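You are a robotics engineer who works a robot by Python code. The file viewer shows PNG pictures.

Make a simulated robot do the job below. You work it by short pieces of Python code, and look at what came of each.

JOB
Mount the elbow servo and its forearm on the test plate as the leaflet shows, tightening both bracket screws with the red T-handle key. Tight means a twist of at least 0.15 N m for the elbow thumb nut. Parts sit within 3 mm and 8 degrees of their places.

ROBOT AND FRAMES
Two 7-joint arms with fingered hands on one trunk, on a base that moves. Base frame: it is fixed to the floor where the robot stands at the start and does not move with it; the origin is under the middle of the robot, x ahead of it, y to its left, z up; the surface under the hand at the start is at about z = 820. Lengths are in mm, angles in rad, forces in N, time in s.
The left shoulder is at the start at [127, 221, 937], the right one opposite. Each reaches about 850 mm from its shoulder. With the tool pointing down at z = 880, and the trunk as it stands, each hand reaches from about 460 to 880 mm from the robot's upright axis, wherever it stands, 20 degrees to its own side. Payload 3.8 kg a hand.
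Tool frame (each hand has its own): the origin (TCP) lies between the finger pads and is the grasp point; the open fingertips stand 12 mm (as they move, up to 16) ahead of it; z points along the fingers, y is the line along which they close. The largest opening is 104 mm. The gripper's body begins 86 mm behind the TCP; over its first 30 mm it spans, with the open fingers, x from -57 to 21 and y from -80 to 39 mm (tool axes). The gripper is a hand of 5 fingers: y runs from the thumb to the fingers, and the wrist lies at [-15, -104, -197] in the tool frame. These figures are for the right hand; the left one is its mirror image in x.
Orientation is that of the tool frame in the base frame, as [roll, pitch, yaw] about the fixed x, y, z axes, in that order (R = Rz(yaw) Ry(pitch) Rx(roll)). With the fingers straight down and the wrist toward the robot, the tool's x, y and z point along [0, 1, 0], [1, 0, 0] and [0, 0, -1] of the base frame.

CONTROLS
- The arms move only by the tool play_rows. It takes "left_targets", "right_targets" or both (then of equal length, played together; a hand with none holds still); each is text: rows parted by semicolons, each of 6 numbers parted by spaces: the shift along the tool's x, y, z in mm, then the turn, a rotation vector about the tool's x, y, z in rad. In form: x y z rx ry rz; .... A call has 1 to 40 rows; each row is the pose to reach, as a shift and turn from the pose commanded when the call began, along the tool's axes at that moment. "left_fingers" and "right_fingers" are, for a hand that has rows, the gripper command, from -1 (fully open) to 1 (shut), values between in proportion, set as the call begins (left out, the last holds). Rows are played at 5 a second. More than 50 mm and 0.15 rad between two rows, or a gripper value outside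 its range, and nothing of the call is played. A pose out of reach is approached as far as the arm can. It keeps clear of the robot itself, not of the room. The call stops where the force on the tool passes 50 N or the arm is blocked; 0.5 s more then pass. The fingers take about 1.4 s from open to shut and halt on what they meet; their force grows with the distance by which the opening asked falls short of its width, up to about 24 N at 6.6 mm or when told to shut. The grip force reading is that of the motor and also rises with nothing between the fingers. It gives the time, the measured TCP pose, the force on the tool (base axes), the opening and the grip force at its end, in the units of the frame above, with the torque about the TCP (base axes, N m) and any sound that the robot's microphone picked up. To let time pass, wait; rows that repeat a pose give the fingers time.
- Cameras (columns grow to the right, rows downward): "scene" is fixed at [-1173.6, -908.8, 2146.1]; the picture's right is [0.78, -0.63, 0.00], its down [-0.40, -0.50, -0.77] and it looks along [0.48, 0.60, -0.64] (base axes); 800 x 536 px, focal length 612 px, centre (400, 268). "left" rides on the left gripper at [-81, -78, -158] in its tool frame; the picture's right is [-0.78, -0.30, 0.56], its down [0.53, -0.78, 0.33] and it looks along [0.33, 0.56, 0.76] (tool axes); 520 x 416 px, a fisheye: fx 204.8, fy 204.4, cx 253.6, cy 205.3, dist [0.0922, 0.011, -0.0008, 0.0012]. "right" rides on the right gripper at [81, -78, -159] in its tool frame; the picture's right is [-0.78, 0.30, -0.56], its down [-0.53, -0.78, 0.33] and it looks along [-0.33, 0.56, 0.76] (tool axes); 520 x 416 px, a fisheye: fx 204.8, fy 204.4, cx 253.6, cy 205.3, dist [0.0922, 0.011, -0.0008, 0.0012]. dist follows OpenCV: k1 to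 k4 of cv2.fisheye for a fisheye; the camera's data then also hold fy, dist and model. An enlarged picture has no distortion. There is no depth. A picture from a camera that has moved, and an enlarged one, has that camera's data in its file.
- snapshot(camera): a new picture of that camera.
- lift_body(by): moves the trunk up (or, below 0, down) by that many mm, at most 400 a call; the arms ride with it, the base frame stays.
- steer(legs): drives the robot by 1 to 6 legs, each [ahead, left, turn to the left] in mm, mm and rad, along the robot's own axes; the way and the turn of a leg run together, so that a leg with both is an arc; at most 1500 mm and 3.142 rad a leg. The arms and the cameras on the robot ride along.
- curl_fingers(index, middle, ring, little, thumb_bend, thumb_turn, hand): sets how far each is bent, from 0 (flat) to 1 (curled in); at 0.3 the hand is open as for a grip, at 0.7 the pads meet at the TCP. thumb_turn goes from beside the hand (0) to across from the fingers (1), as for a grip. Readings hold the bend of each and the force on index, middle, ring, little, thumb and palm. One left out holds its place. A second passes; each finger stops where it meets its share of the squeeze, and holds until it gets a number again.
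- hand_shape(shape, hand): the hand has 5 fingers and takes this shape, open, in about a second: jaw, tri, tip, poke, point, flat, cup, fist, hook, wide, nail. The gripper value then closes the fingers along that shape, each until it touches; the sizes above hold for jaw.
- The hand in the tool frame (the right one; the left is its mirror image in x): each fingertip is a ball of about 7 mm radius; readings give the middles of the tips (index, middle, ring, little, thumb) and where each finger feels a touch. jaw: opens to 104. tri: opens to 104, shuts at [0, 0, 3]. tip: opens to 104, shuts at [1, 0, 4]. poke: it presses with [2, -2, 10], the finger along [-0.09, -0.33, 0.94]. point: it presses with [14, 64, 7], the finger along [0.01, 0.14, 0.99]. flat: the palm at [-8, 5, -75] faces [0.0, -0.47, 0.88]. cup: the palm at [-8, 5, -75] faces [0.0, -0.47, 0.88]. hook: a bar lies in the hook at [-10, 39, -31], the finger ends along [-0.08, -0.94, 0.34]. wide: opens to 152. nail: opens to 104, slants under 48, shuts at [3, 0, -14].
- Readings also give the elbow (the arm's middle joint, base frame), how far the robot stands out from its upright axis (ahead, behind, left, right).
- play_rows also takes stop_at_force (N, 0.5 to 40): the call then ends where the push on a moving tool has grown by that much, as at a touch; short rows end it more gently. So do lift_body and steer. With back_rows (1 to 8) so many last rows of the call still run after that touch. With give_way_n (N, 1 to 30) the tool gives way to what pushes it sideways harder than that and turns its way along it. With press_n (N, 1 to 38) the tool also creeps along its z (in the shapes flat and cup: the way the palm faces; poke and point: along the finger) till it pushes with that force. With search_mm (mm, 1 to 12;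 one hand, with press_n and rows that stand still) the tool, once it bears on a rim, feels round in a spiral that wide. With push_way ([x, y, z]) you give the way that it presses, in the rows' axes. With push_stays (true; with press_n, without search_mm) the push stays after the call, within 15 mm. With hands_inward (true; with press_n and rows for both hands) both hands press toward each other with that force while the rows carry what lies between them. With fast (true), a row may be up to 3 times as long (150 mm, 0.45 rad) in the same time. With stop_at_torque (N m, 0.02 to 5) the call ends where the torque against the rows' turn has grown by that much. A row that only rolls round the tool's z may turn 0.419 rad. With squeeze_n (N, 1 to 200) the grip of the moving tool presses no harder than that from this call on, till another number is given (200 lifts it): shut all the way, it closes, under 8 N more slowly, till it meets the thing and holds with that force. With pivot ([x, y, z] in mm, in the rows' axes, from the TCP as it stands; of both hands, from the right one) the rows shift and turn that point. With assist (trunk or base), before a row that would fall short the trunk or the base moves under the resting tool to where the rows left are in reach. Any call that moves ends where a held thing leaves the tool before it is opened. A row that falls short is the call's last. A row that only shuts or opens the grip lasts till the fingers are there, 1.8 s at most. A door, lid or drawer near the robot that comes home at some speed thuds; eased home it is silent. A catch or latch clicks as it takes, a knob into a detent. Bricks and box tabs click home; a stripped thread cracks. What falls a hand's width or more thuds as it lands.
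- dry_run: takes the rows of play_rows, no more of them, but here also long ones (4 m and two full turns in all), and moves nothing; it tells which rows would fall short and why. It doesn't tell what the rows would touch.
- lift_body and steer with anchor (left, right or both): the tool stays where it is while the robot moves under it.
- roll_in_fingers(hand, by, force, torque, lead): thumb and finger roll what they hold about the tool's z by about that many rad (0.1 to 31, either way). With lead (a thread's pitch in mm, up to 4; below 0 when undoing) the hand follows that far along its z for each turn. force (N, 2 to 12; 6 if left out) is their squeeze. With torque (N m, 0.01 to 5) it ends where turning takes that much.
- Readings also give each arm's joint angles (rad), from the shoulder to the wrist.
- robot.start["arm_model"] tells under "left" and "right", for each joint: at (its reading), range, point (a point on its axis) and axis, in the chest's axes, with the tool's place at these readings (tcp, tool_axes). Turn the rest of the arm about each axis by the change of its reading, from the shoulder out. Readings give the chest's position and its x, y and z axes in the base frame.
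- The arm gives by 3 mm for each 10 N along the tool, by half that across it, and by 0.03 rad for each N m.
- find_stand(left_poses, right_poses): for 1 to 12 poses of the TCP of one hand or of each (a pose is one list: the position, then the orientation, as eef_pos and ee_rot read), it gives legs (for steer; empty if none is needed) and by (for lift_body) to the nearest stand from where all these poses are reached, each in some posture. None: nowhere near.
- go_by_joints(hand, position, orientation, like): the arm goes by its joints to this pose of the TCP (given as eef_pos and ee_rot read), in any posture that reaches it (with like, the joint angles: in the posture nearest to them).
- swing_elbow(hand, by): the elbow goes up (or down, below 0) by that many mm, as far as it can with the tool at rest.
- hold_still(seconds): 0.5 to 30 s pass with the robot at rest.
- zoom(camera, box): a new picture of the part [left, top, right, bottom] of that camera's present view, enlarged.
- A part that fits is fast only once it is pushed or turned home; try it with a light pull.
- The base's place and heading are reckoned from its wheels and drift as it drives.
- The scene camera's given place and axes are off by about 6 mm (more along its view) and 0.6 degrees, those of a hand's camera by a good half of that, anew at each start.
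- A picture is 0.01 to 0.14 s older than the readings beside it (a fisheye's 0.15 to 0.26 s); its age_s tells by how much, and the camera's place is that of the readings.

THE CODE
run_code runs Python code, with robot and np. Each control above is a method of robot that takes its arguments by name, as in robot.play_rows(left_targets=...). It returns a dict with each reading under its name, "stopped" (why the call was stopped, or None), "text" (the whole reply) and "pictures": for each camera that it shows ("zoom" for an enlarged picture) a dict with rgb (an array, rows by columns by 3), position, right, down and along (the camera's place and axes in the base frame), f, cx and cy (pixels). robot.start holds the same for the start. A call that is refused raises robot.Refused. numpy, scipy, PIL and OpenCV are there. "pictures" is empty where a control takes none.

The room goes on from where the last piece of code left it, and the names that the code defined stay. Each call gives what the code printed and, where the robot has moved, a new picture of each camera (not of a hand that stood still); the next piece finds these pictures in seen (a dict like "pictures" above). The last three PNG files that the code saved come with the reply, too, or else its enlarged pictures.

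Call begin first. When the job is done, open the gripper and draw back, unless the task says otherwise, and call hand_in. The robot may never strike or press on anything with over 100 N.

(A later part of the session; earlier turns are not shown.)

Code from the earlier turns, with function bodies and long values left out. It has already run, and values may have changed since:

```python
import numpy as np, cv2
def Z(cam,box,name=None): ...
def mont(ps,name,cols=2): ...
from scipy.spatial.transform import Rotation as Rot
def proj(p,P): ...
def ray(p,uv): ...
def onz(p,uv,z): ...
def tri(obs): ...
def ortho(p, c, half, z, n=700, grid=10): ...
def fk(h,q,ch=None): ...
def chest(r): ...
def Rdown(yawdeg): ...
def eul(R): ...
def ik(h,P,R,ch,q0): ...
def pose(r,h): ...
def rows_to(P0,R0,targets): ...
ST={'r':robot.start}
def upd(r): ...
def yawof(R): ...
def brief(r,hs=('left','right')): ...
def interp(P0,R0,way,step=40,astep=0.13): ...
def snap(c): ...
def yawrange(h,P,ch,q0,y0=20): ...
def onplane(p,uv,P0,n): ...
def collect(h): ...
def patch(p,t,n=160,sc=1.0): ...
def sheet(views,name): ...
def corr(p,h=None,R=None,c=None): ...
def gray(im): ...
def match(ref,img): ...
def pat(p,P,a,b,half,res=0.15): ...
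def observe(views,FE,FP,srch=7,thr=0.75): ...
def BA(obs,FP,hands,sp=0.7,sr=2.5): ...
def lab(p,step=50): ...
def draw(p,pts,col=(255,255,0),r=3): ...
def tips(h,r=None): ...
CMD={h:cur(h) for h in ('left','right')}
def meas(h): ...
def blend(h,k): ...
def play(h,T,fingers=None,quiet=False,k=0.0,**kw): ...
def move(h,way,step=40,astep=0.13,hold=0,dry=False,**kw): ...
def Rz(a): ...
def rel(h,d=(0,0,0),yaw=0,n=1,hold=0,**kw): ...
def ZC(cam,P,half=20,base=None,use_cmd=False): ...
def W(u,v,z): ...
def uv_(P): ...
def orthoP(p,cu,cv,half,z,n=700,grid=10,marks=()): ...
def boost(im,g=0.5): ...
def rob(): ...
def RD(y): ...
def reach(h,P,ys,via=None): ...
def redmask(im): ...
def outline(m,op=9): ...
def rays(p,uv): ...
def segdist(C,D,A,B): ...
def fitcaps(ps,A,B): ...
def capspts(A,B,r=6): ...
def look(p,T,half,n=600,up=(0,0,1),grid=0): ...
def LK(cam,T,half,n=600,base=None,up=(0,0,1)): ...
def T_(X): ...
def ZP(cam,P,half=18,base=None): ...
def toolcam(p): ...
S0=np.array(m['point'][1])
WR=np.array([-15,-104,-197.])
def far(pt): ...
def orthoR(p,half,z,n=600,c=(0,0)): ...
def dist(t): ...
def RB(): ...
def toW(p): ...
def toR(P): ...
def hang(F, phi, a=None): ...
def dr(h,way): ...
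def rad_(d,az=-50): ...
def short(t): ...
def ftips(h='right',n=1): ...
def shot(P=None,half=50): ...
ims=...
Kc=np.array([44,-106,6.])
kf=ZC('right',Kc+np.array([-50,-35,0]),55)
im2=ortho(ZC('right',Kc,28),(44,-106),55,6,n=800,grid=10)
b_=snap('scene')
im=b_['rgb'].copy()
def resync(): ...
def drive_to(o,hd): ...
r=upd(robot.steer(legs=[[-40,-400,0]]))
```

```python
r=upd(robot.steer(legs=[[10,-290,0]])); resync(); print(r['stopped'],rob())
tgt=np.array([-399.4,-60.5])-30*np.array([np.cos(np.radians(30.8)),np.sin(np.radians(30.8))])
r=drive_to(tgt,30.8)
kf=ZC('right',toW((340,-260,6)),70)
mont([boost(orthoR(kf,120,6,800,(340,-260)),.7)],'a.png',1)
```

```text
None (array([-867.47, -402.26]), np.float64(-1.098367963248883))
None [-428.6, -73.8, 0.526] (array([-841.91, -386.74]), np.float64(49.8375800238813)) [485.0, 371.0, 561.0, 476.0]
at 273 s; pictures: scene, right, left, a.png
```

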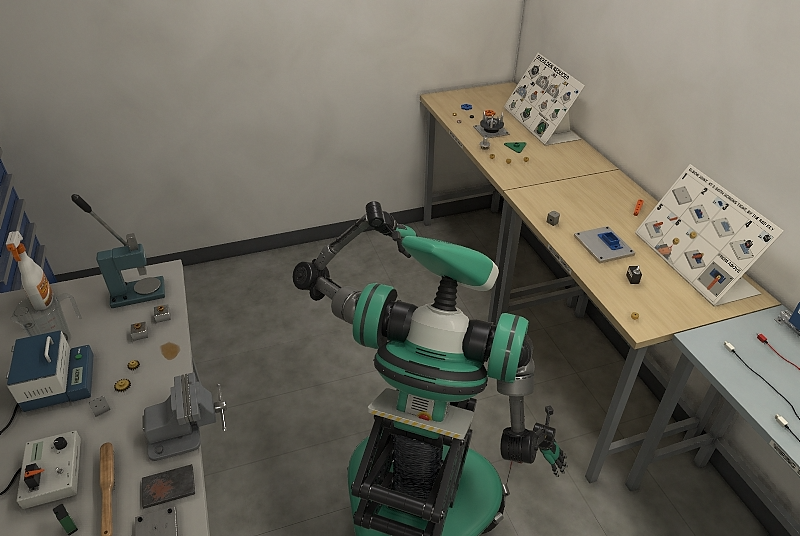

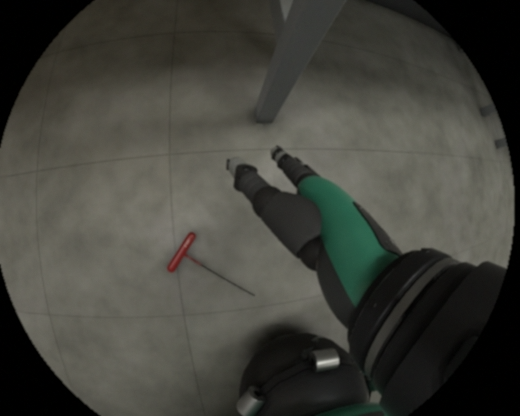

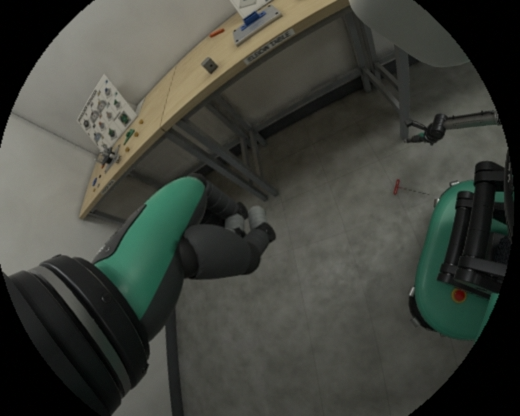

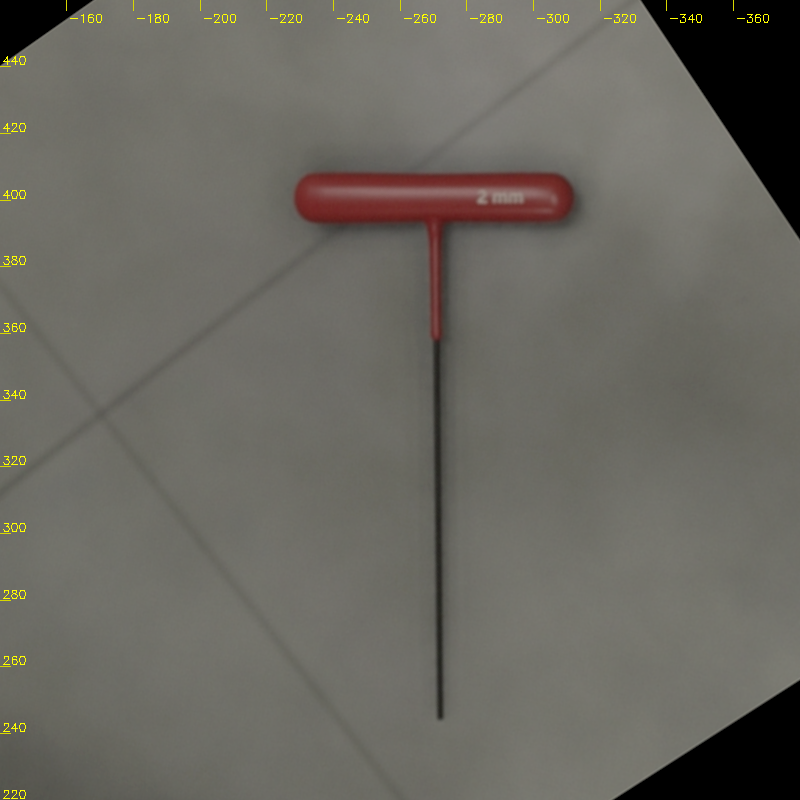

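```python
r=upd(robot.steer(legs=[[76,16,0]])); resync(); print(r['stopped'],r['robot x, y, heading'])
ch=chest(ST['r']); SW=ch[0]+ch[1]@S0; SH=toR(SW); print(SH)
CAMT={'left':(np.array([-81,-78,-158.]),np.array([[-0.78,-0.30,0.56],[0.53,-0.78,0.33],[0.33,0.56,0.76]])),
      'right':(np.array([81,-78,-159.]),np.array([[-0.78,0.30,-0.56],[-0.53,-0.78,0.33],[-0.33,0.56,0.76]]))}
def camdir(h,uv):
    c,M=CAMT[h]; d=ray(dict(model='fisheye',cx=253.6,cy=205.3,f=204.8,fy=204.4,dist=[0.0922,0.011,-0.0008,0.0012],right=M[0],down=M[1],along=M[2]),uv); return d/np.linalg.norm(d)
def campose(h,C,T,uv,roll):
    d=camdir(h,uv); w=np.asarray(T,float)-C; w/=np.linalg.norm(w)
    R0=Rot.align_vectors([w],[d])[0].as_matrix(); R=Rot.from_rotvec(w*np.radians(roll)).as_matrix()@R0
    return C-R@CAMT[h][0],R
ql=np.array(ST['r']['left_joint angles']); print(ql)
Ck=toW((400,90,300)); Tk=toW((324,-286,10)); cand=[]
for roll in range(0,360,30):
    P,R=campose('left',Ck,Tk,(300,160),roll)
    q,e=ik('left',P,R,ch,np.array([0.6,0.2,0,0.9,0.5,0,0.])); q,e=ik('left',P,R,ch,q)
    pts=fk('left',q,ch)[2]; print(roll,round(e,3),q,'tcp',toR(P).round(),'elb',toR(pts[3]).round(),'wr',toR(pts[5]).round())
```

```text
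None [-370.6, -20.1, 0.532]
[ 152.13 -222.76  868.41]
[ 1.68  1.12 -0.2   2.31  1.84 -1.81  0.44]
0 0.223 [ 0.83 -0.03 -0.49  0.19  1.51 -0.83 -0.88] tcp [334.   6. 138.] elb [261. 196. 597.] wr [383. 170. 292.]
30 0.297 [ 0.88 -0.07 -0.46  0.19  1.42 -0.76 -1.34] tcp [377.   6. 127.] elb [276. 187. 604.] wr [414. 151. 307.]
60 0.287 [ 0.94 -0.1  -0.55  0.19  1.46 -0.75 -1.78] tcp [419.  -8. 133.] elb [290. 175. 612.] wr [443. 126. 325.]
90 0.183 [ 1.01 -0.12 -0.81  0.19  1.67 -0.79 -2.2 ] tcp [448. -32. 157.] elb [302. 164. 622.] wr [469. 101. 345.]
120 0.002 [ 1.03 -0.18 -0.41  0.19  1.24 -0.95 -2.64] tcp [457. -59. 190.] elb [310. 155. 629.] wr [487.  82. 361.]
150 0.0 [ 1.2   0.21 -1.79  0.91 -0.71  0.49  0.23] tcp [444. -83. 225.] elb [328. 251. 635.] wr [451.  66. 391.]
180 0.0 [ 1.04  0.34 -1.58  1.18 -1.21  0.43  0.01] tcp [411. -98. 252.] elb [289. 290. 618.] wr [402.  66. 404.]
210 0.0 [ 0.25 -0.14 -0.24  1.29  0.81 -1.14  2.36] tcp [368. -98. 264.] elb [ 99. 171. 584.] wr [355.  82. 397.]
240 0.0 [ 0.2  -0.1  -0.21  1.25  0.9  -1.12  1.71] tcp [326. -84. 257.] elb [ 84. 185. 585.] wr [321. 109. 370.]
270 0.0 [ 0.28 -0.   -0.26  1.06  1.09 -1.06  1.05] tcp [297. -60. 234.] elb [105. 211. 579.] wr [311. 140. 332.]
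300 0.0 [ 0.47 -0.04 -0.14  0.69  1.12 -1.09  0.31] tcp [288. -32. 200.] elb [162. 204. 575.] wr [327. 167. 293.]
330 0.087 [ 0.78 -0.02 -0.44  0.19  1.51 -0.94 -0.41] tcp [301.  -8. 165.] elb [248. 200. 591.] wr [354. 178. 280.]
at 275 s; pictures: scene, right, left
```

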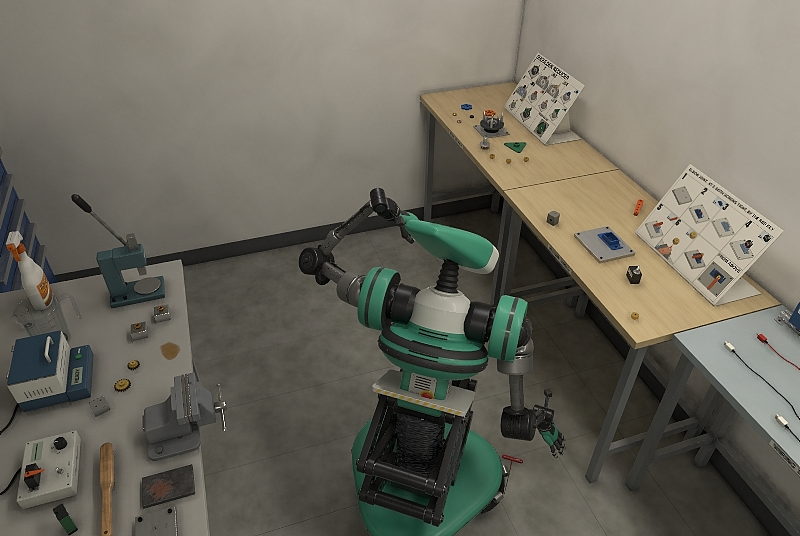

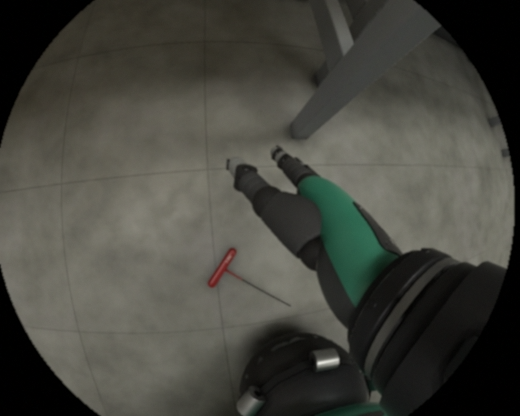

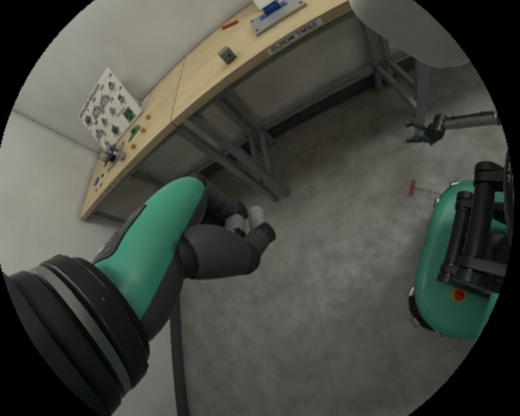

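```python
Ck=toW((400,110,270))
best=None
for roll in range(240,360,10):
    P,R=campose('left',Ck,Tk,(290,90),roll)
    q,e=ik('left',P,R,ch,np.array([0.6,0.2,0,0.9,0.5,0,0.])); q,e=ik('left',P,R,ch,q)
    pts=fk('left',q,ch)[2]; print(roll,round(e,3),q,'tcp',toR(P).round(),'elb',toR(pts[3]).round(),'wr',toR(pts[5]).round())
```

```text
240 0.0 [ 0.88  0.31 -1.28  1.02 -0.82  0.38 -0.28] tcp [488. -61. 242.] elb [257. 283. 601.] wr [417. 105. 376.]
250 0.0 [ 0.83  0.35 -1.24  1.08 -0.78  0.41 -0.51] tcp [474. -69. 259.] elb [243. 292. 599.] wr [401. 107. 377.]
260 0.0 [ 0.77  0.37 -1.2   1.13 -0.76  0.45 -0.73] tcp [457. -75. 273.] elb [229. 298. 596.] wr [386. 110. 376.]
270 0.0 [ 0.73  0.39 -1.18  1.16 -0.73  0.5  -0.95] tcp [438. -80. 285.] elb [217. 304. 595.] wr [371. 115. 373.]
280 0.0 [ 0.67  0.39 -1.12  1.17 -0.77  0.58 -1.13] tcp [417. -82. 295.] elb [202. 305. 592.] wr [357. 121. 368.]
290 0.0 [ 0.29 -0.07 -0.18  1.16  1.36 -1.15  2.  ] tcp [395. -81. 301.] elb [108. 193. 580.] wr [345. 129. 360.]
300 0.0 [ 0.28 -0.05 -0.19  1.14  1.38 -1.21  1.79] tcp [372. -79. 304.] elb [106. 198. 579.] wr [335. 137. 351.]
310 0.0 [ 0.3   0.01 -0.26  1.09  1.48 -1.22  1.59] tcp [350. -74. 303.] elb [111. 215. 578.] wr [327. 145. 340.]
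320 0.0 [ 0.32  0.03 -0.28  1.02  1.5  -1.27  1.39] tcp [328. -68. 300.] elb [117. 221. 577.] wr [322. 154. 328.]
330 0.0 [ 0.34  0.   -0.21  0.93  1.42 -1.36  1.17] tcp [308. -59. 292.] elb [125. 214. 576.] wr [319. 163. 315.]
340 0.0 [ 0.41  0.04 -0.28  0.82  1.47 -1.37  0.95] tcp [290. -49. 282.] elb [142. 224. 575.] wr [319. 172. 302.]
350 0.0 [ 0.48  0.01 -0.22  0.67  1.38 -1.42  0.72] tcp [274. -38. 270.] elb [164. 217. 575.] wr [321. 180. 288.]
at 275 s; pictures: none, as the robot has not moved
```

```python
def jpath(h,q1,n=8,mod=None):
    q0=np.array(ST['r'][h+'_joint angles']); ch=chest(ST['r']); way=[]
    for t in np.linspace(0,1,n+1)[1:]:
        P,R,pts=fk(h,q0+(q1-q0)*t,ch)
        if mod: P,R=mod(t,P,R)
        way.append((P,R))
    return way
P,R=campose('left',Ck,Tk,(290,90),260); qL,e=ik('left',P,R,ch,np.array([0.77,0.37,-1.2,1.13,-0.76,0.45,-0.73]))
way=jpath('left',qL)
for P,R in way: print(toR(P).round(),uv_(P).round())
t=dr('left',way[:4]); print(t)
if 'every row' in t:
    move('left',way[:4]); t=dr('left',way[4:]); print(t)
    if 'every row' in t: r=move('left',way[4:],hold=1); print(r['left_joint angles'],toR(r['left_elbow']))
```

```text
[543. 176. 874.] [-593.  213.  874.]
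[651. 176. 822.] [-523.  296.  822.]
[731. 183. 742.] [-477.  362.  742.]
[773. 178. 648.] [-447.  391.  648.]
[772. 147. 550.] [-424.  370.  550.]
[724.  83. 451.] [-406.  293.  451.]
[621.  -0. 356.] [-408.  160.  356.]
[457. -75. 273.] [-455.  -14.  273.]
every row is in reach
t278.0 left [205.6 526.7 645.4] yaw -18.5 z [0.476, 0.443, -0.759] F [1.1, 0.2, 0.7] T [0.04, 0.0, -0.02] w 96.3 g 0.0 ff [0.1, 0.1, 0.0, 0.1, 0.0, 0.0]
   err [ 0.66  1.49 -2.23] [-5.8  1.1 -1.9]
every row is in reach
t282.1 left [ 63.9 146.1 272.1] yaw -106.5 z [0.946, -0.179, -0.272] F [-0.4, -0.2, 0.3] T [0.01, 0.0, 0.03] w 96.3 g 0.0 ff [0.1, 0.0, 0.0, 0.0, 0.0, 0.1]
   err [ 2.28 -0.88 -1.28] [-2.8 -0.3  1.2]
[0.846, 0.379, -1.335, 1.117, -0.525, 0.417, -0.867] [245.28 299.81 601.4 ]
at 282 s; pictures: scene, left
```

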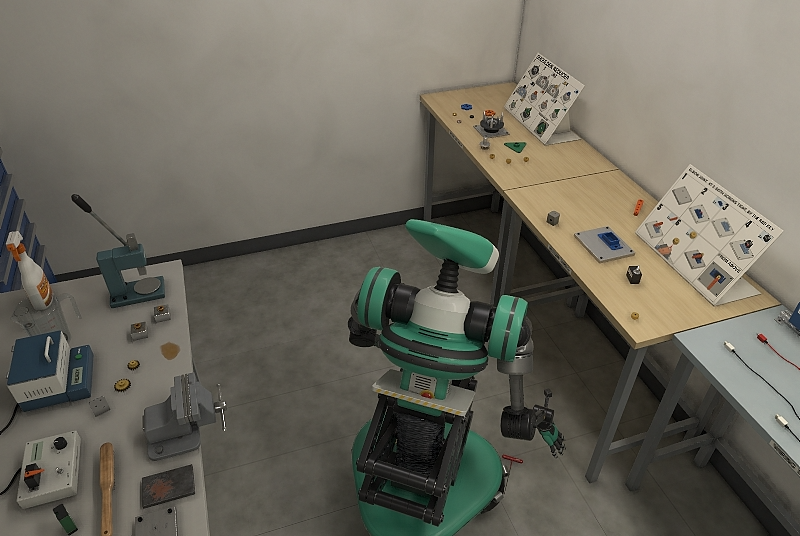

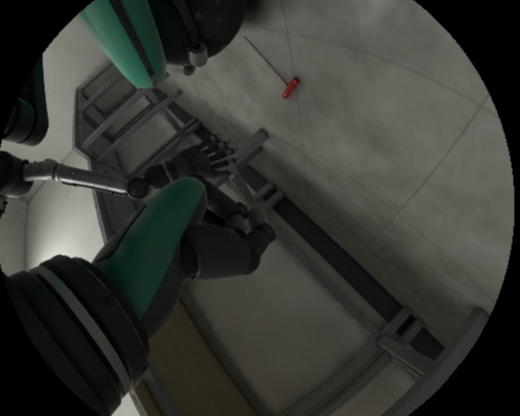

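```python
tm=np.array([-9.5,110,-23.5]); tr=np.array([-38.1,100.5,-28.2]); Ms=(tm+tr)/2
E=(tm-tr)/np.linalg.norm(tm-tr); Dd=Ms-WR; Dd-=E*(E@Dd); Dd/=np.linalg.norm(Dd); BS=np.column_stack([E,Dd,np.cross(E,Dd)])
def scis(F,az=0,roll=0,pitch=0):
    Rr=np.column_stack([[1,0,0],[0,0,-1],np.cross([1,0,0],[0,0,-1])])@BS.T
    Rr=Rz(az)@Rot.from_euler('y',roll,degrees=True).as_matrix()@Rot.from_euler('x',pitch,degrees=True).as_matrix()@Rr
    o,Rb=RB(); return toW(np.asarray(F,float)-Rr@Ms),Rb@Rr
kf=ZC('right',toW((324,-286,6)),35)
P,R=scis((324,-273,7)); print('wrist',toR(P+R@WR),np.linalg.norm(P+R@WR-SW),'cam',toR(P+R@CAMT['right'][0]),[toR(P+R@t).round() for t in ftips()])
way=[scis((335,-290,110)),scis((324,-273,60)),scis((324,-273,7))]
print(dr('right',way))
r=move('right',way[:2],step=25,hold=2); print(r['right_joint angles'],toR(r['right_elbow']))
kf2=ZC('right',toW((324,-286,6)),45); kl=LK('left',toW((324,-280,40)),70)
mont([boost(orthoR(kf,60,6,600,(324,-286)),.7),boost(orthoR(kf2,60,6,600,(324,-286)),.7),lab(boost(kl,.6))],'a.png',3)
```

```text
wrist [ 240.7  -273.    264.33] 612.6198450536104 cam [ 344.67 -252.11  254.85] [array([ 363., -267.,   28.]), array([ 339., -274.,    7.]), array([ 309., -273.,    7.]), array([ 275., -264.,   21.]), array([ 375., -233.,   85.])]
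every row is in reach
t285.3 right [ -4.7 -19.7 127.7] yaw -33.0 z [-0.268, 0.743, -0.613] F [0.0, 0.2, 0.7] T [-0.02, -0.02, -0.02] w 58.6 g 0.0 ff [0.0, 0.1, 0.0, 0.0, 0.1, 0.0]
   err [-1.61 -1.44  0.59] [0.6 5.9 6.3]
[0.124, 0.234, -0.192, 1.098, 0.834, -0.375, 0.993] [  66.91 -285.73  596.  ]
at 285 s; pictures: scene, right, a.png
```

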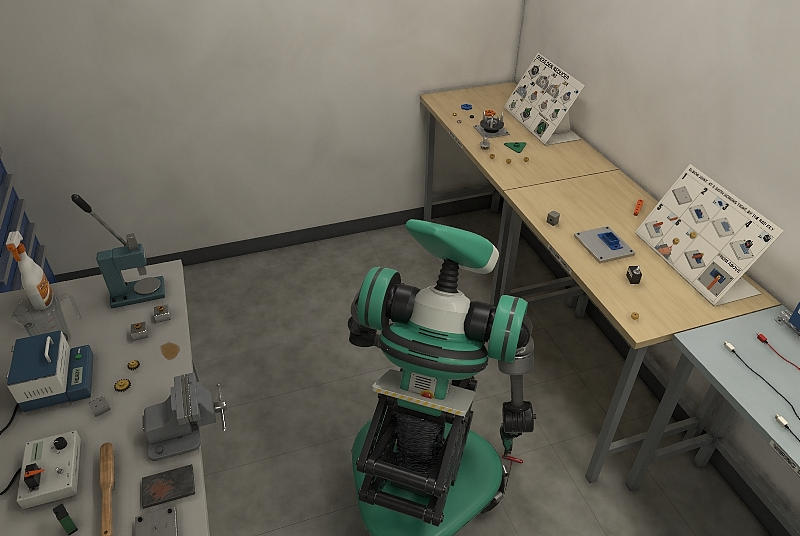

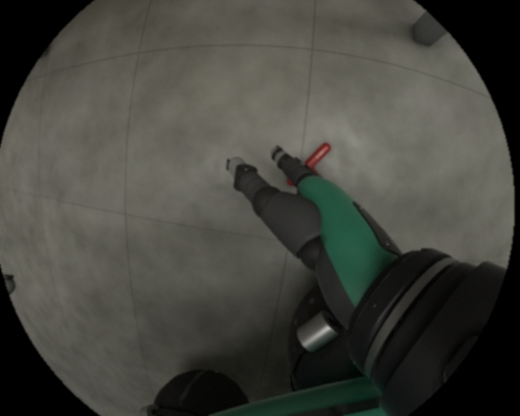

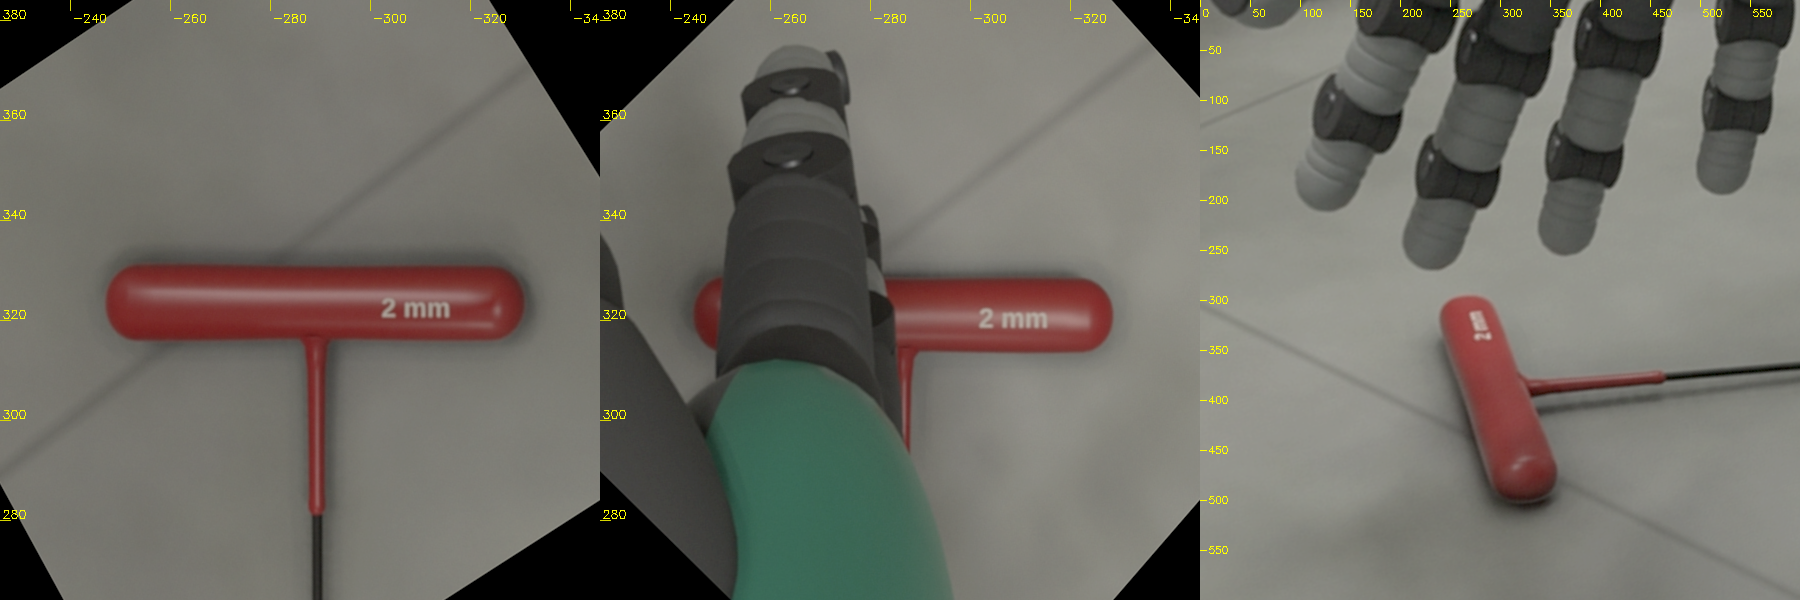

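```python
r=move('right',scis((322,-274,23)),step=8,hold=2,stop_at_force=4,k=0); print(r['right_joint angles'],[toR(t).round(1) for t in tips('right')])
kf2=ZC('right',toW((324,-286,6)),45); kl=LK('left',toW((322,-276,12)),35); kl2=LK('left',toW((260,-273,120)),150)
mont([boost(orthoR(kf2,60,6,600,(324,-286)),.7),lab(boost(kl,.6)),boost(kl2,.6)],'a.png',3)
```

```text
t287.3 right [ -4.6 -20.7  90.5] yaw -32.9 z [-0.267, 0.744, -0.612] F [-0.3, 0.1, 0.8] T [0.03, -0.03, 0.0] w 58.6 g 0.0 ff [0.0, 0.1, 0.1, 0.0, 0.1, 0.0]
   err [-0.3  -0.57  0.39] [1.9 5.7 5.7]
[0.293, 0.241, -0.337, 0.787, 1.271, -0.248, 0.644] [array([ 360.7, -268. ,   43.5]), array([ 336.9, -275. ,   22.8]), array([ 306.3, -274.5,   23.2]), array([ 272.8, -265.1,   37.4]), array([ 372.7, -234.1,  100.8])]
at 287 s; pictures: scene, right, a.png
```

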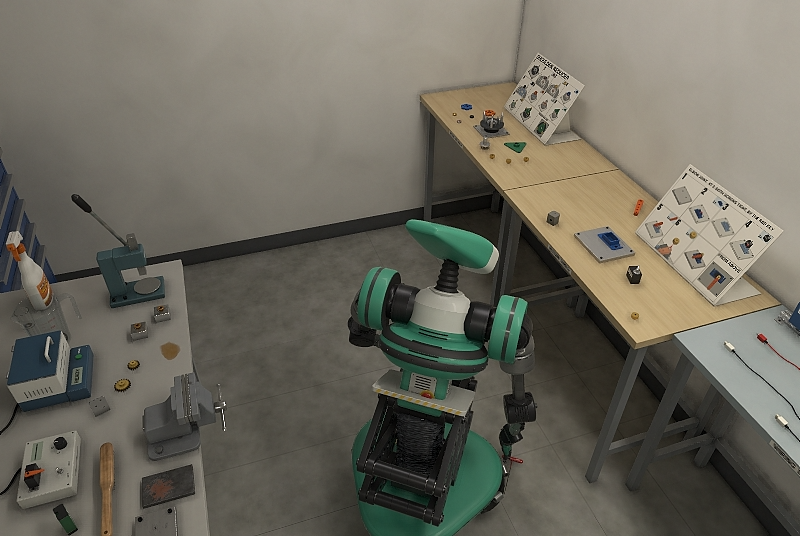

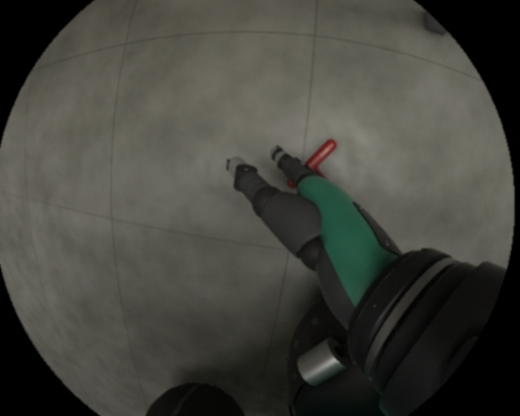

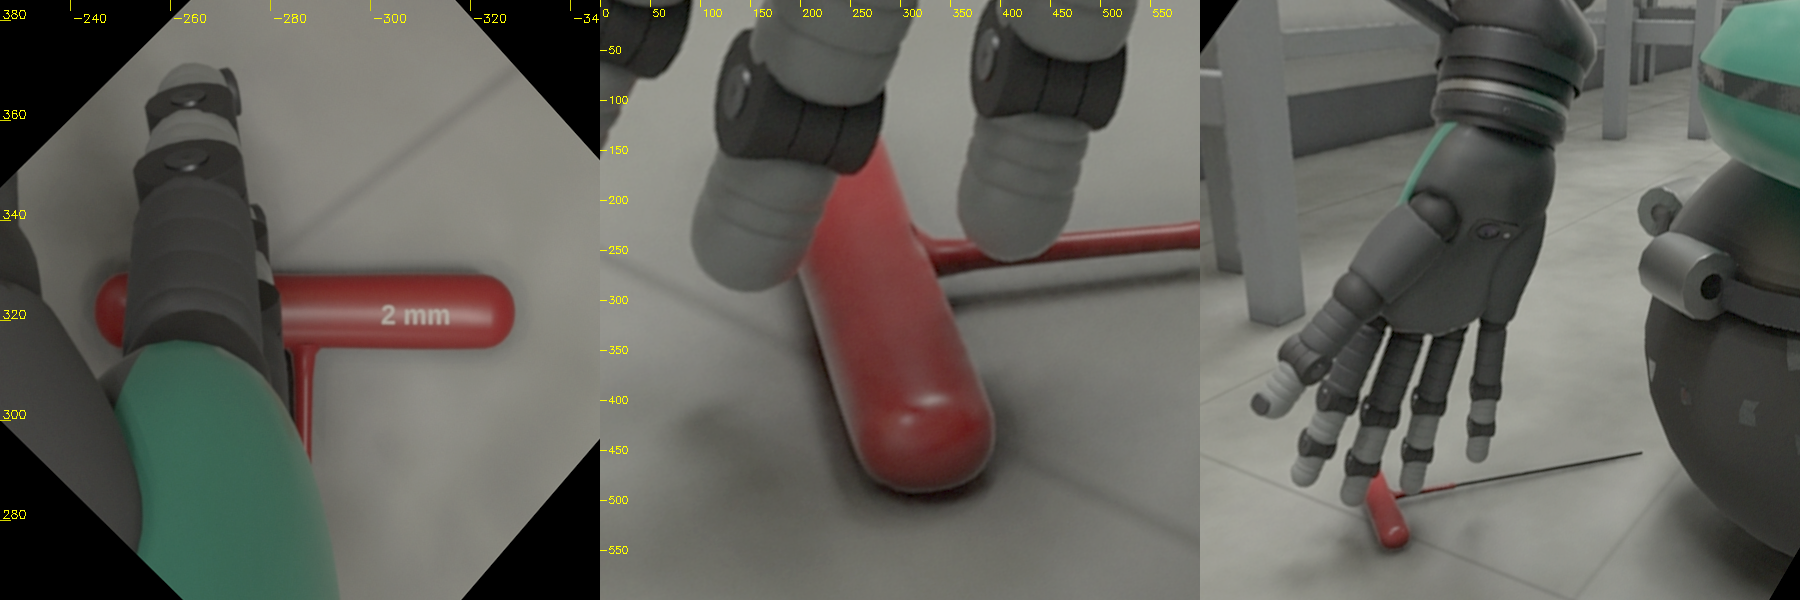

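```python
r=move('right',scis((320.8,-276.5,20)),step=8,hold=1,k=0,quiet=True)
for z in (14,10,8,6.5,5,3.5):
    r=move('right',scis((320.8,-276.5,z)),step=2,hold=3,k=0,stop_at_force=8)
    if r['stopped'] or r['right_force'][2]>2.5 or max(r['right_finger forces'])>2: break
print(z,r['right_joint angles'],[toR(t).round(1) for t in tips('right')])
kf2=ZC('right',toW((324,-286,6)),45); kl=LK('left',toW((322,-276,12)),35)
mont([boost(orthoR(kf2,60,6,600,(324,-286)),.7),lab(boost(kl,.6))],'a.png',2)
```

```text
t289.3 right [ -4.3 -22.7  82.1] yaw -33.5 z [-0.26, 0.746, -0.613] F [1.1, -0.1, 0.9] T [0.01, 0.02, 0.05] w 58.6 g 0.0 ff [0.0, 0.0, 0.0, 0.0, 0.1, 0.0]
   err [-0.23  0.2   0.99] [ 0.6  5.9 -3.7]
t290.5 right [ -3.7 -21.4  78. ] yaw -33.5 z [-0.26, 0.746, -0.613] F [0.2, 0.0, 0.0] T [0.0, 0.04, -0.01] w 58.6 g 0.0 ff [0.0, 0.0, 0.0, 0.0, 0.1, 0.0]
   err [0.37 1.5  0.89] [ 0.6  5.9 -3.7]
t291.5 right [ -4.6 -22.3  75.3] yaw -33.5 z [-0.26, 0.746, -0.613] F [-0.3, -0.3, -0.1] T [0.03, 0.02, 0.02] w 58.6 g 0.0 ff [0.0, 0.0, 0.1, 0.0, 0.0, 0.1]
   err [-0.53  0.6   0.19] [ 0.6  5.9 -3.7]
t292.5 right [ -3.8 -21.   75.3] yaw -33.5 z [-0.259, 0.746, -0.614] F [-0.1, -0.4, 0.6] T [0.0, -0.04, -0.01] w 58.6 g 0.0 ff [0.1, 0.1, 0.2, 0.1, 0.0, 0.0]
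   err [0.27 1.9  1.69] [ 0.4  4.6 -4. ]
STOPPED: stopped in row 2 (right hand): the force on the tool changed by as much as was asked; the commanded pose now lies on the row's line, as far along as the tool got
t293.5 right [ -2.3 -21.8  71.8] yaw -34.4 z [-0.249, 0.731, -0.635] F [-1.4, 1.4, 10.2] T [-0.71, -0.36, -0.13] w 60.1 g 0.2 ff [0.0, 6.0, 3.9, 0.0, 0.1, 0.1]
   err [ 1.77  1.1  -0.31] [-23.6  -8.9  -6.7]
    ["stopped in row 2 (right hand): the force on the tool changed by as much as was asked; the commanded pose now lies on the row's line, as far along as the tool got"]
5 [0.387, 0.157, -0.244, 0.567, 1.532, -0.232, 0.25] [array([ 361.1, -272. ,   27.2]), array([ 337.5, -276.9,    6.8]), array([ 307.4, -275.3,    7. ]), array([ 273.2, -268.2,   21.1]), array([ 373.5, -236.6,   83.5])]
at 293 s; pictures: scene, right, a.png
```

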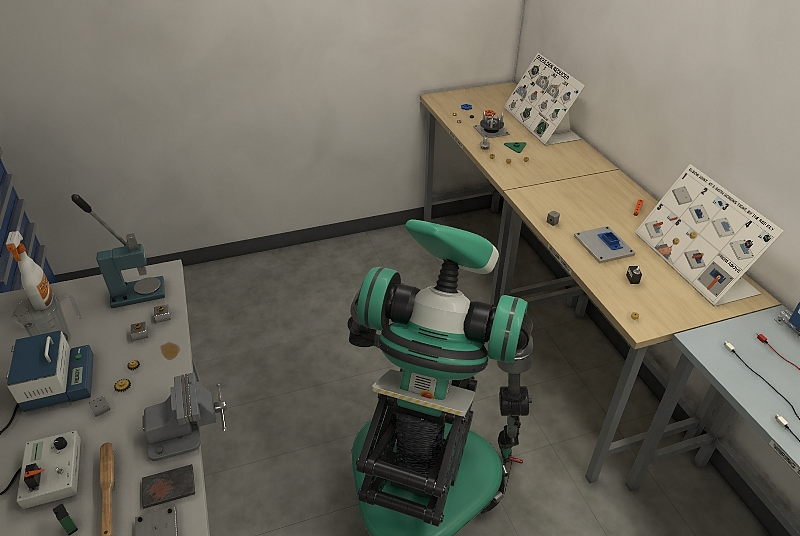

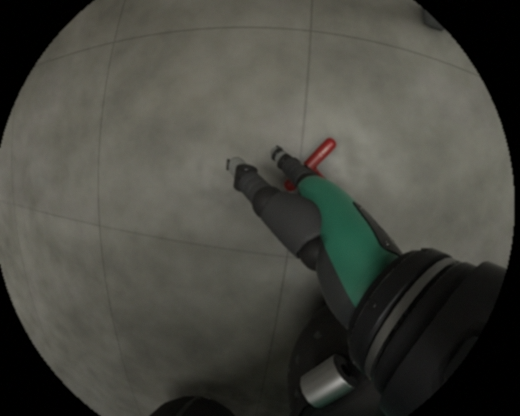

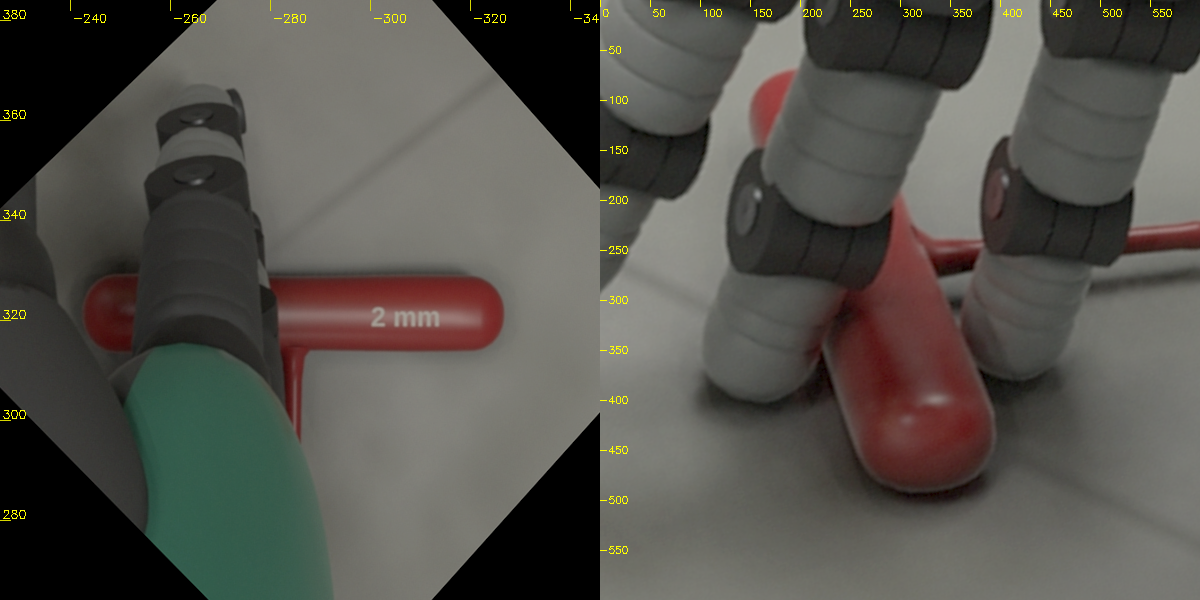

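```python
CMD['right']=scis((320.8,-276.5,5.2))
for i in range(5):
    r=rel('right',(0,0,0.6),hold=3)
    if r['right_force'][2]<3: break
r=upd(robot.hand_shape(shape='flat',hand='right')); brief(r,('right',)); print(r['right_fingertips'],r['right_bend'])
r=upd(robot.hold_still(seconds=0.6)); brief(r,('right',)); print(r['right_fingertips'],[toR(t).round(1) for t in tips('right')])
print([l for l in r['text'].split('\n') if 'touch' in l])
kf2=ZC('right',toW((324,-286,6)),45); kl=LK('left',toW((322,-276,12)),35)
mont([boost(orthoR(kf2,60,6,600,(324,-286)),.7),lab(boost(kl,.6))],'a.png',2)
```

```text
t294.8 right [ -3.7 -23.4  72.8] yaw -33.8 z [-0.255, 0.742, -0.62] F [-0.7, 0.2, 3.0] T [-0.16, -0.17, 0.02] w 60.1 g 0.0 ff [0.0, 1.9, 0.5, 0.1, 0.0, 0.0]
   err [ 0.37 -0.5  -0.11] [-6.5 -0.3 -6. ]
t296.8 right [ -4.  -21.   74.4] yaw -33.5 z [-0.259, 0.745, -0.614] F [-0.1, -0.3, 0.2] T [0.0, 0.03, 0.01] w 60.1 g 0.1 ff [0.0, 0.1, 0.2, 0.0, 0.0, 0.0]
   err [0.07 1.9  0.89] [-0.4  4.  -3.3]
t297.7 right [ -3.6 -22.4  75.4] yaw -33.5 z [-0.26, 0.746, -0.613] F [-0.3, 0.4, 0.3] T [-0.03, 0.01, -0.01] w 0.0 g 0.1 ff [0.1, 1.1, 1.1, 0.1, 0.0, 0.1]
[[12.6, 96.0, -25.3], [-9.6, 105.0, -17.5], [-34.5, 99.0, -24.4], [-55.1, 74.7, -36.5], [43.0, 54.5, -46.1]] [0.0, 0.0, 0.0, 0.0, 0.72, 0.1]
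t298.3 right [ -3.5 -22.5  75.3] yaw -33.5 z [-0.26, 0.746, -0.613] F [0.5, 0.0, -0.4] T [0.01, -0.02, -0.01] w 0.0 g 0.0 ff [0.1, 1.8, 1.9, 0.0, 0.1, 0.0]
[[12.6, 96.0, -25.3], [-9.2, 104.5, -17.3], [-34.2, 96.4, -23.7], [-54.7, 76.2, -35.8], [41.2, 55.9, -46.9]] [array([ 352.4, -267.2,   26.3]), array([ 335.7, -268. ,    8. ]), array([ 308.8, -269.8,    9.4]), array([ 281.4, -268.1,   24.4]), array([ 363.6, -256.6,   77.8])]
['right_touch: [-, [-15.1, 102.5, -18.3], [-29.6, 101.1, -21.8], -, -]']
at 299 s; pictures: scene, right, a.png
```

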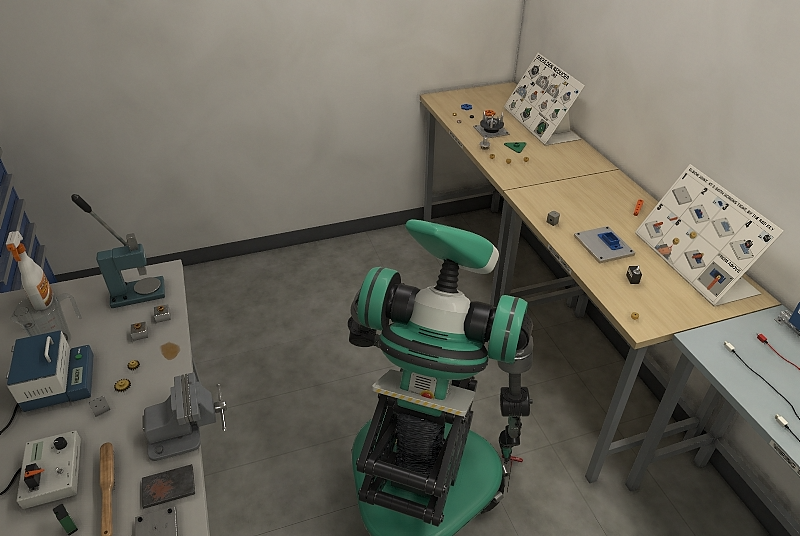

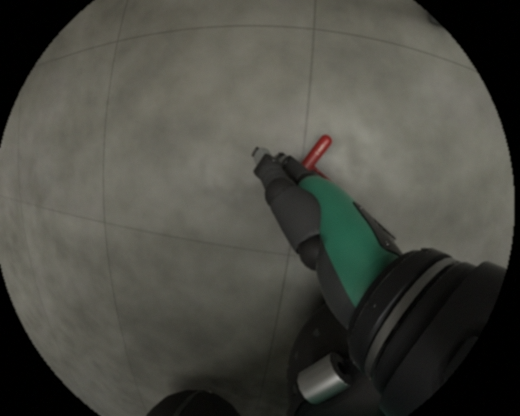

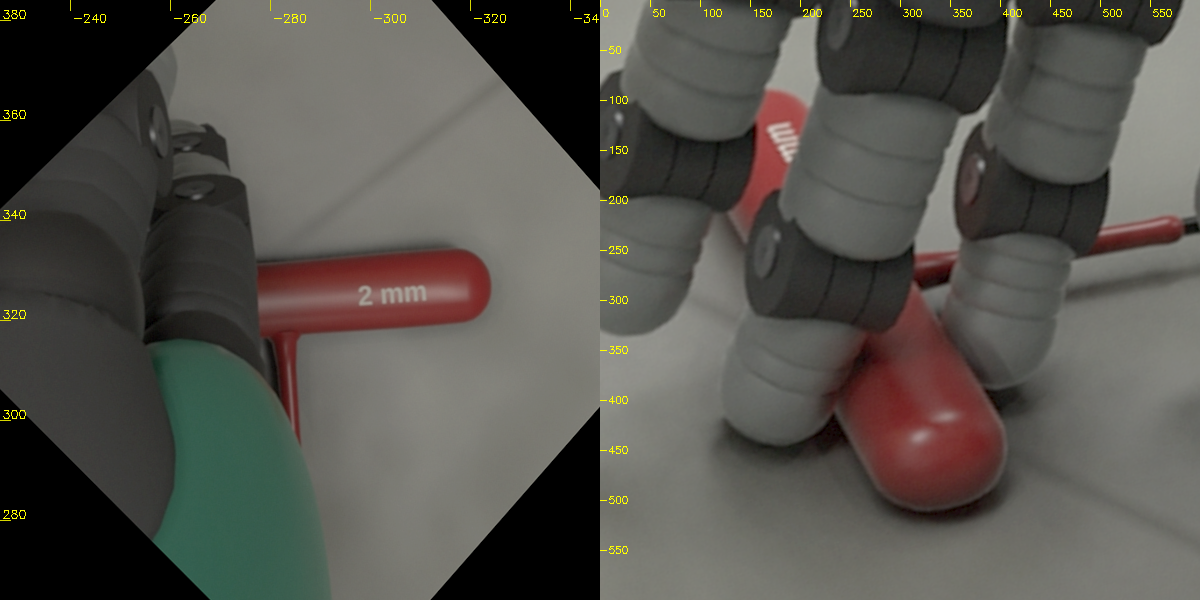

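```python
def touch(r=None):
    r=r or ST['r']; return [l for l in r['text'].split('\n') if 'touch' in l]
for z,ro in ((5.5,-1.2),(4.8,-2.4),(4.0,-2.4),(3.2,-2.4),(2.5,-2.4)):
    r=move('right',scis((320.8,-276.5,z),roll=ro),step=2,hold=3,k=0); print(touch(),r['right_fingertips'][1:3])
    if r['right_force'][2]>7: break
zlow=z
a=lab(boost(LK('left',toW((322,-276,12)),35),.6))
r=move('right',scis((320.8,-276.5,zlow+15),roll=-2.4),step=2,hold=3,k=0); print(touch(),r['right_fingertips'][1:3])
kl=LK('left',toW((322,-276,20)),35); kl2=LK('left',toW((260,-276,20)),120)
mont([a,lab(boost(kl,.6)),boost(kl2,.6)],'a.png',3)
```

```text
t300.2 right [ -4.6 -23.4  72.8] yaw -32.8 z [-0.243, 0.745, -0.621] F [-0.7, 0.1, 3.1] T [-0.22, -0.17, -0.03] w 0.0 g 0.1 ff [0.0, 5.2, 4.2, 0.0, 0.0, 0.0]
   err [0.68 0.21 0.34] [-11.6  -2.9  -5. ]
['right_touch: [-, [-15.0, 105.2, -21.4], [-29.5, 103.5, -22.6], -, -]'] [[-9.3, 107.1, -20.4], [-32.8, 96.8, -22.4]]
t301.6 right [ -4.9 -23.2  72.6] yaw -31.8 z [-0.229, 0.755, -0.614] F [1.4, -0.5, 2.7] T [-0.22, -0.18, 0.03] w 0.0 g 0.2 ff [0.0, 6.6, 6.1, 0.1, 0.1, 0.0]
   err [1.59 1.12 1.02] [-7.3 -2.4 -8.4]
['right_touch: [-, [-15.2, 102.3, -22.4], [-29.7, 103.5, -23.2], -, -]'] [[-9.7, 106.2, -19.0], [-33.2, 96.7, -24.2]]
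t302.9 right [ -5.6 -23.4  70.9] yaw -32.5 z [-0.218, 0.745, -0.631] F [-2.4, 0.9, 13.4] T [-0.9, -0.52, -0.18] w 0.0 g 0.0 ff [0.0, 15.7, 10.7, 0.0, 0.1, 0.1]
   err [0.89 0.92 0.12] [-25.3 -15.4 -12.5]
['right_touch: [-, [-14.9, 108.6, -21.2], [-32.1, 104.1, -22.1], -, -]'] [[-9.7, 106.5, -19.9], [-33.2, 98.4, -24.3]]
t305.6 right [ -5.5 -22.5  87.9] yaw -31.6 z [-0.236, 0.759, -0.607] F [-0.3, -0.9, -0.7] T [0.01, 0.01, 0.01] w 0.0 g 0.3 ff [0.1, 7.9, 8.2, 0.1, 0.0, 0.0]
   err [0.99 1.82 2.12] [-0.1  5.1 -6.3]
['right_touch: [-, [-15.0, 103.3, -20.4], [-29.4, 103.7, -23.3], -, -]'] [[-10.8, 103.9, -17.2], [-33.2, 98.4, -24.3]]
at 306 s; pictures: scene, right, a.png
```

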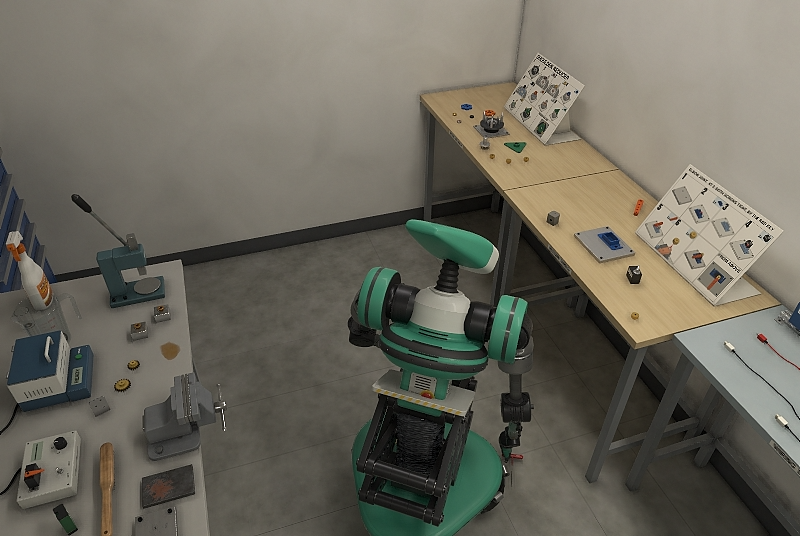

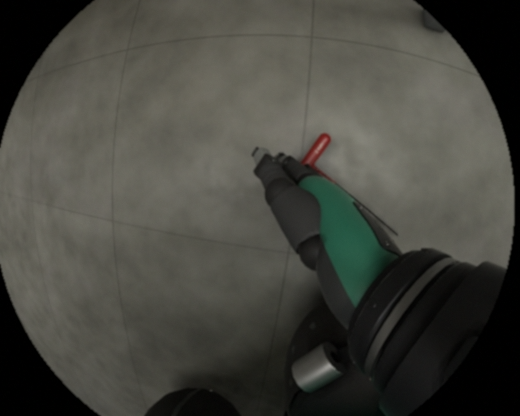

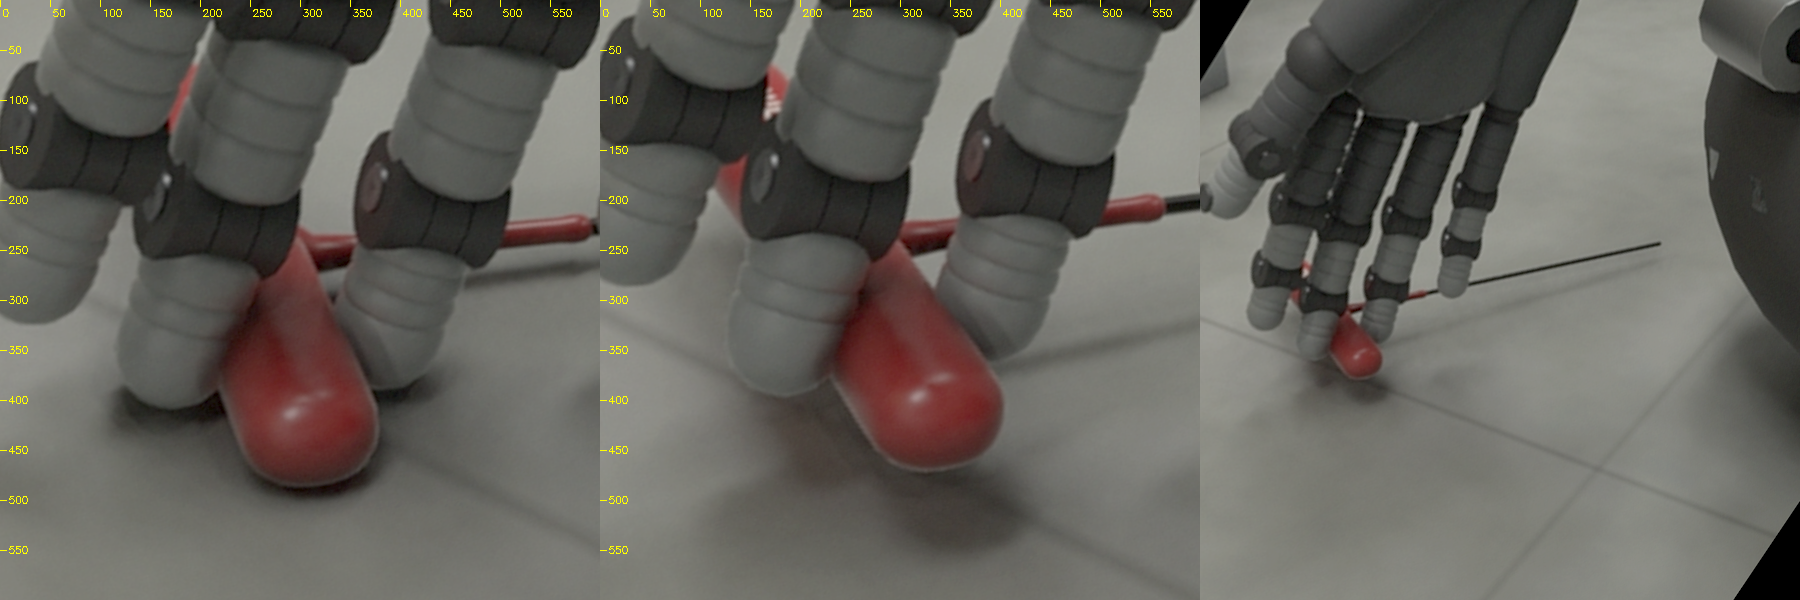

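```python
ims=[]
for i in range(6):
    r=upd(robot.hold_still(seconds=3)); print(r['time_s'],r['right_finger forces'],touch(),r['right_fingertips'][1:3],r.get('heard'))
    ims.append(boost(LK('left',toW((300,-276,25)),55,450),.6))
    if max(r['right_finger forces'])<1: break
mont(ims,'a.png',3)
```

```text
308.8 [0.0, 0.0, 0.0, 0.0, 0.1, 0.0] [] [[-10.6, 106.2, -18.6], [-32.5, 94.2, -19.6]] None
at 309 s; pictures: scene, a.png
```

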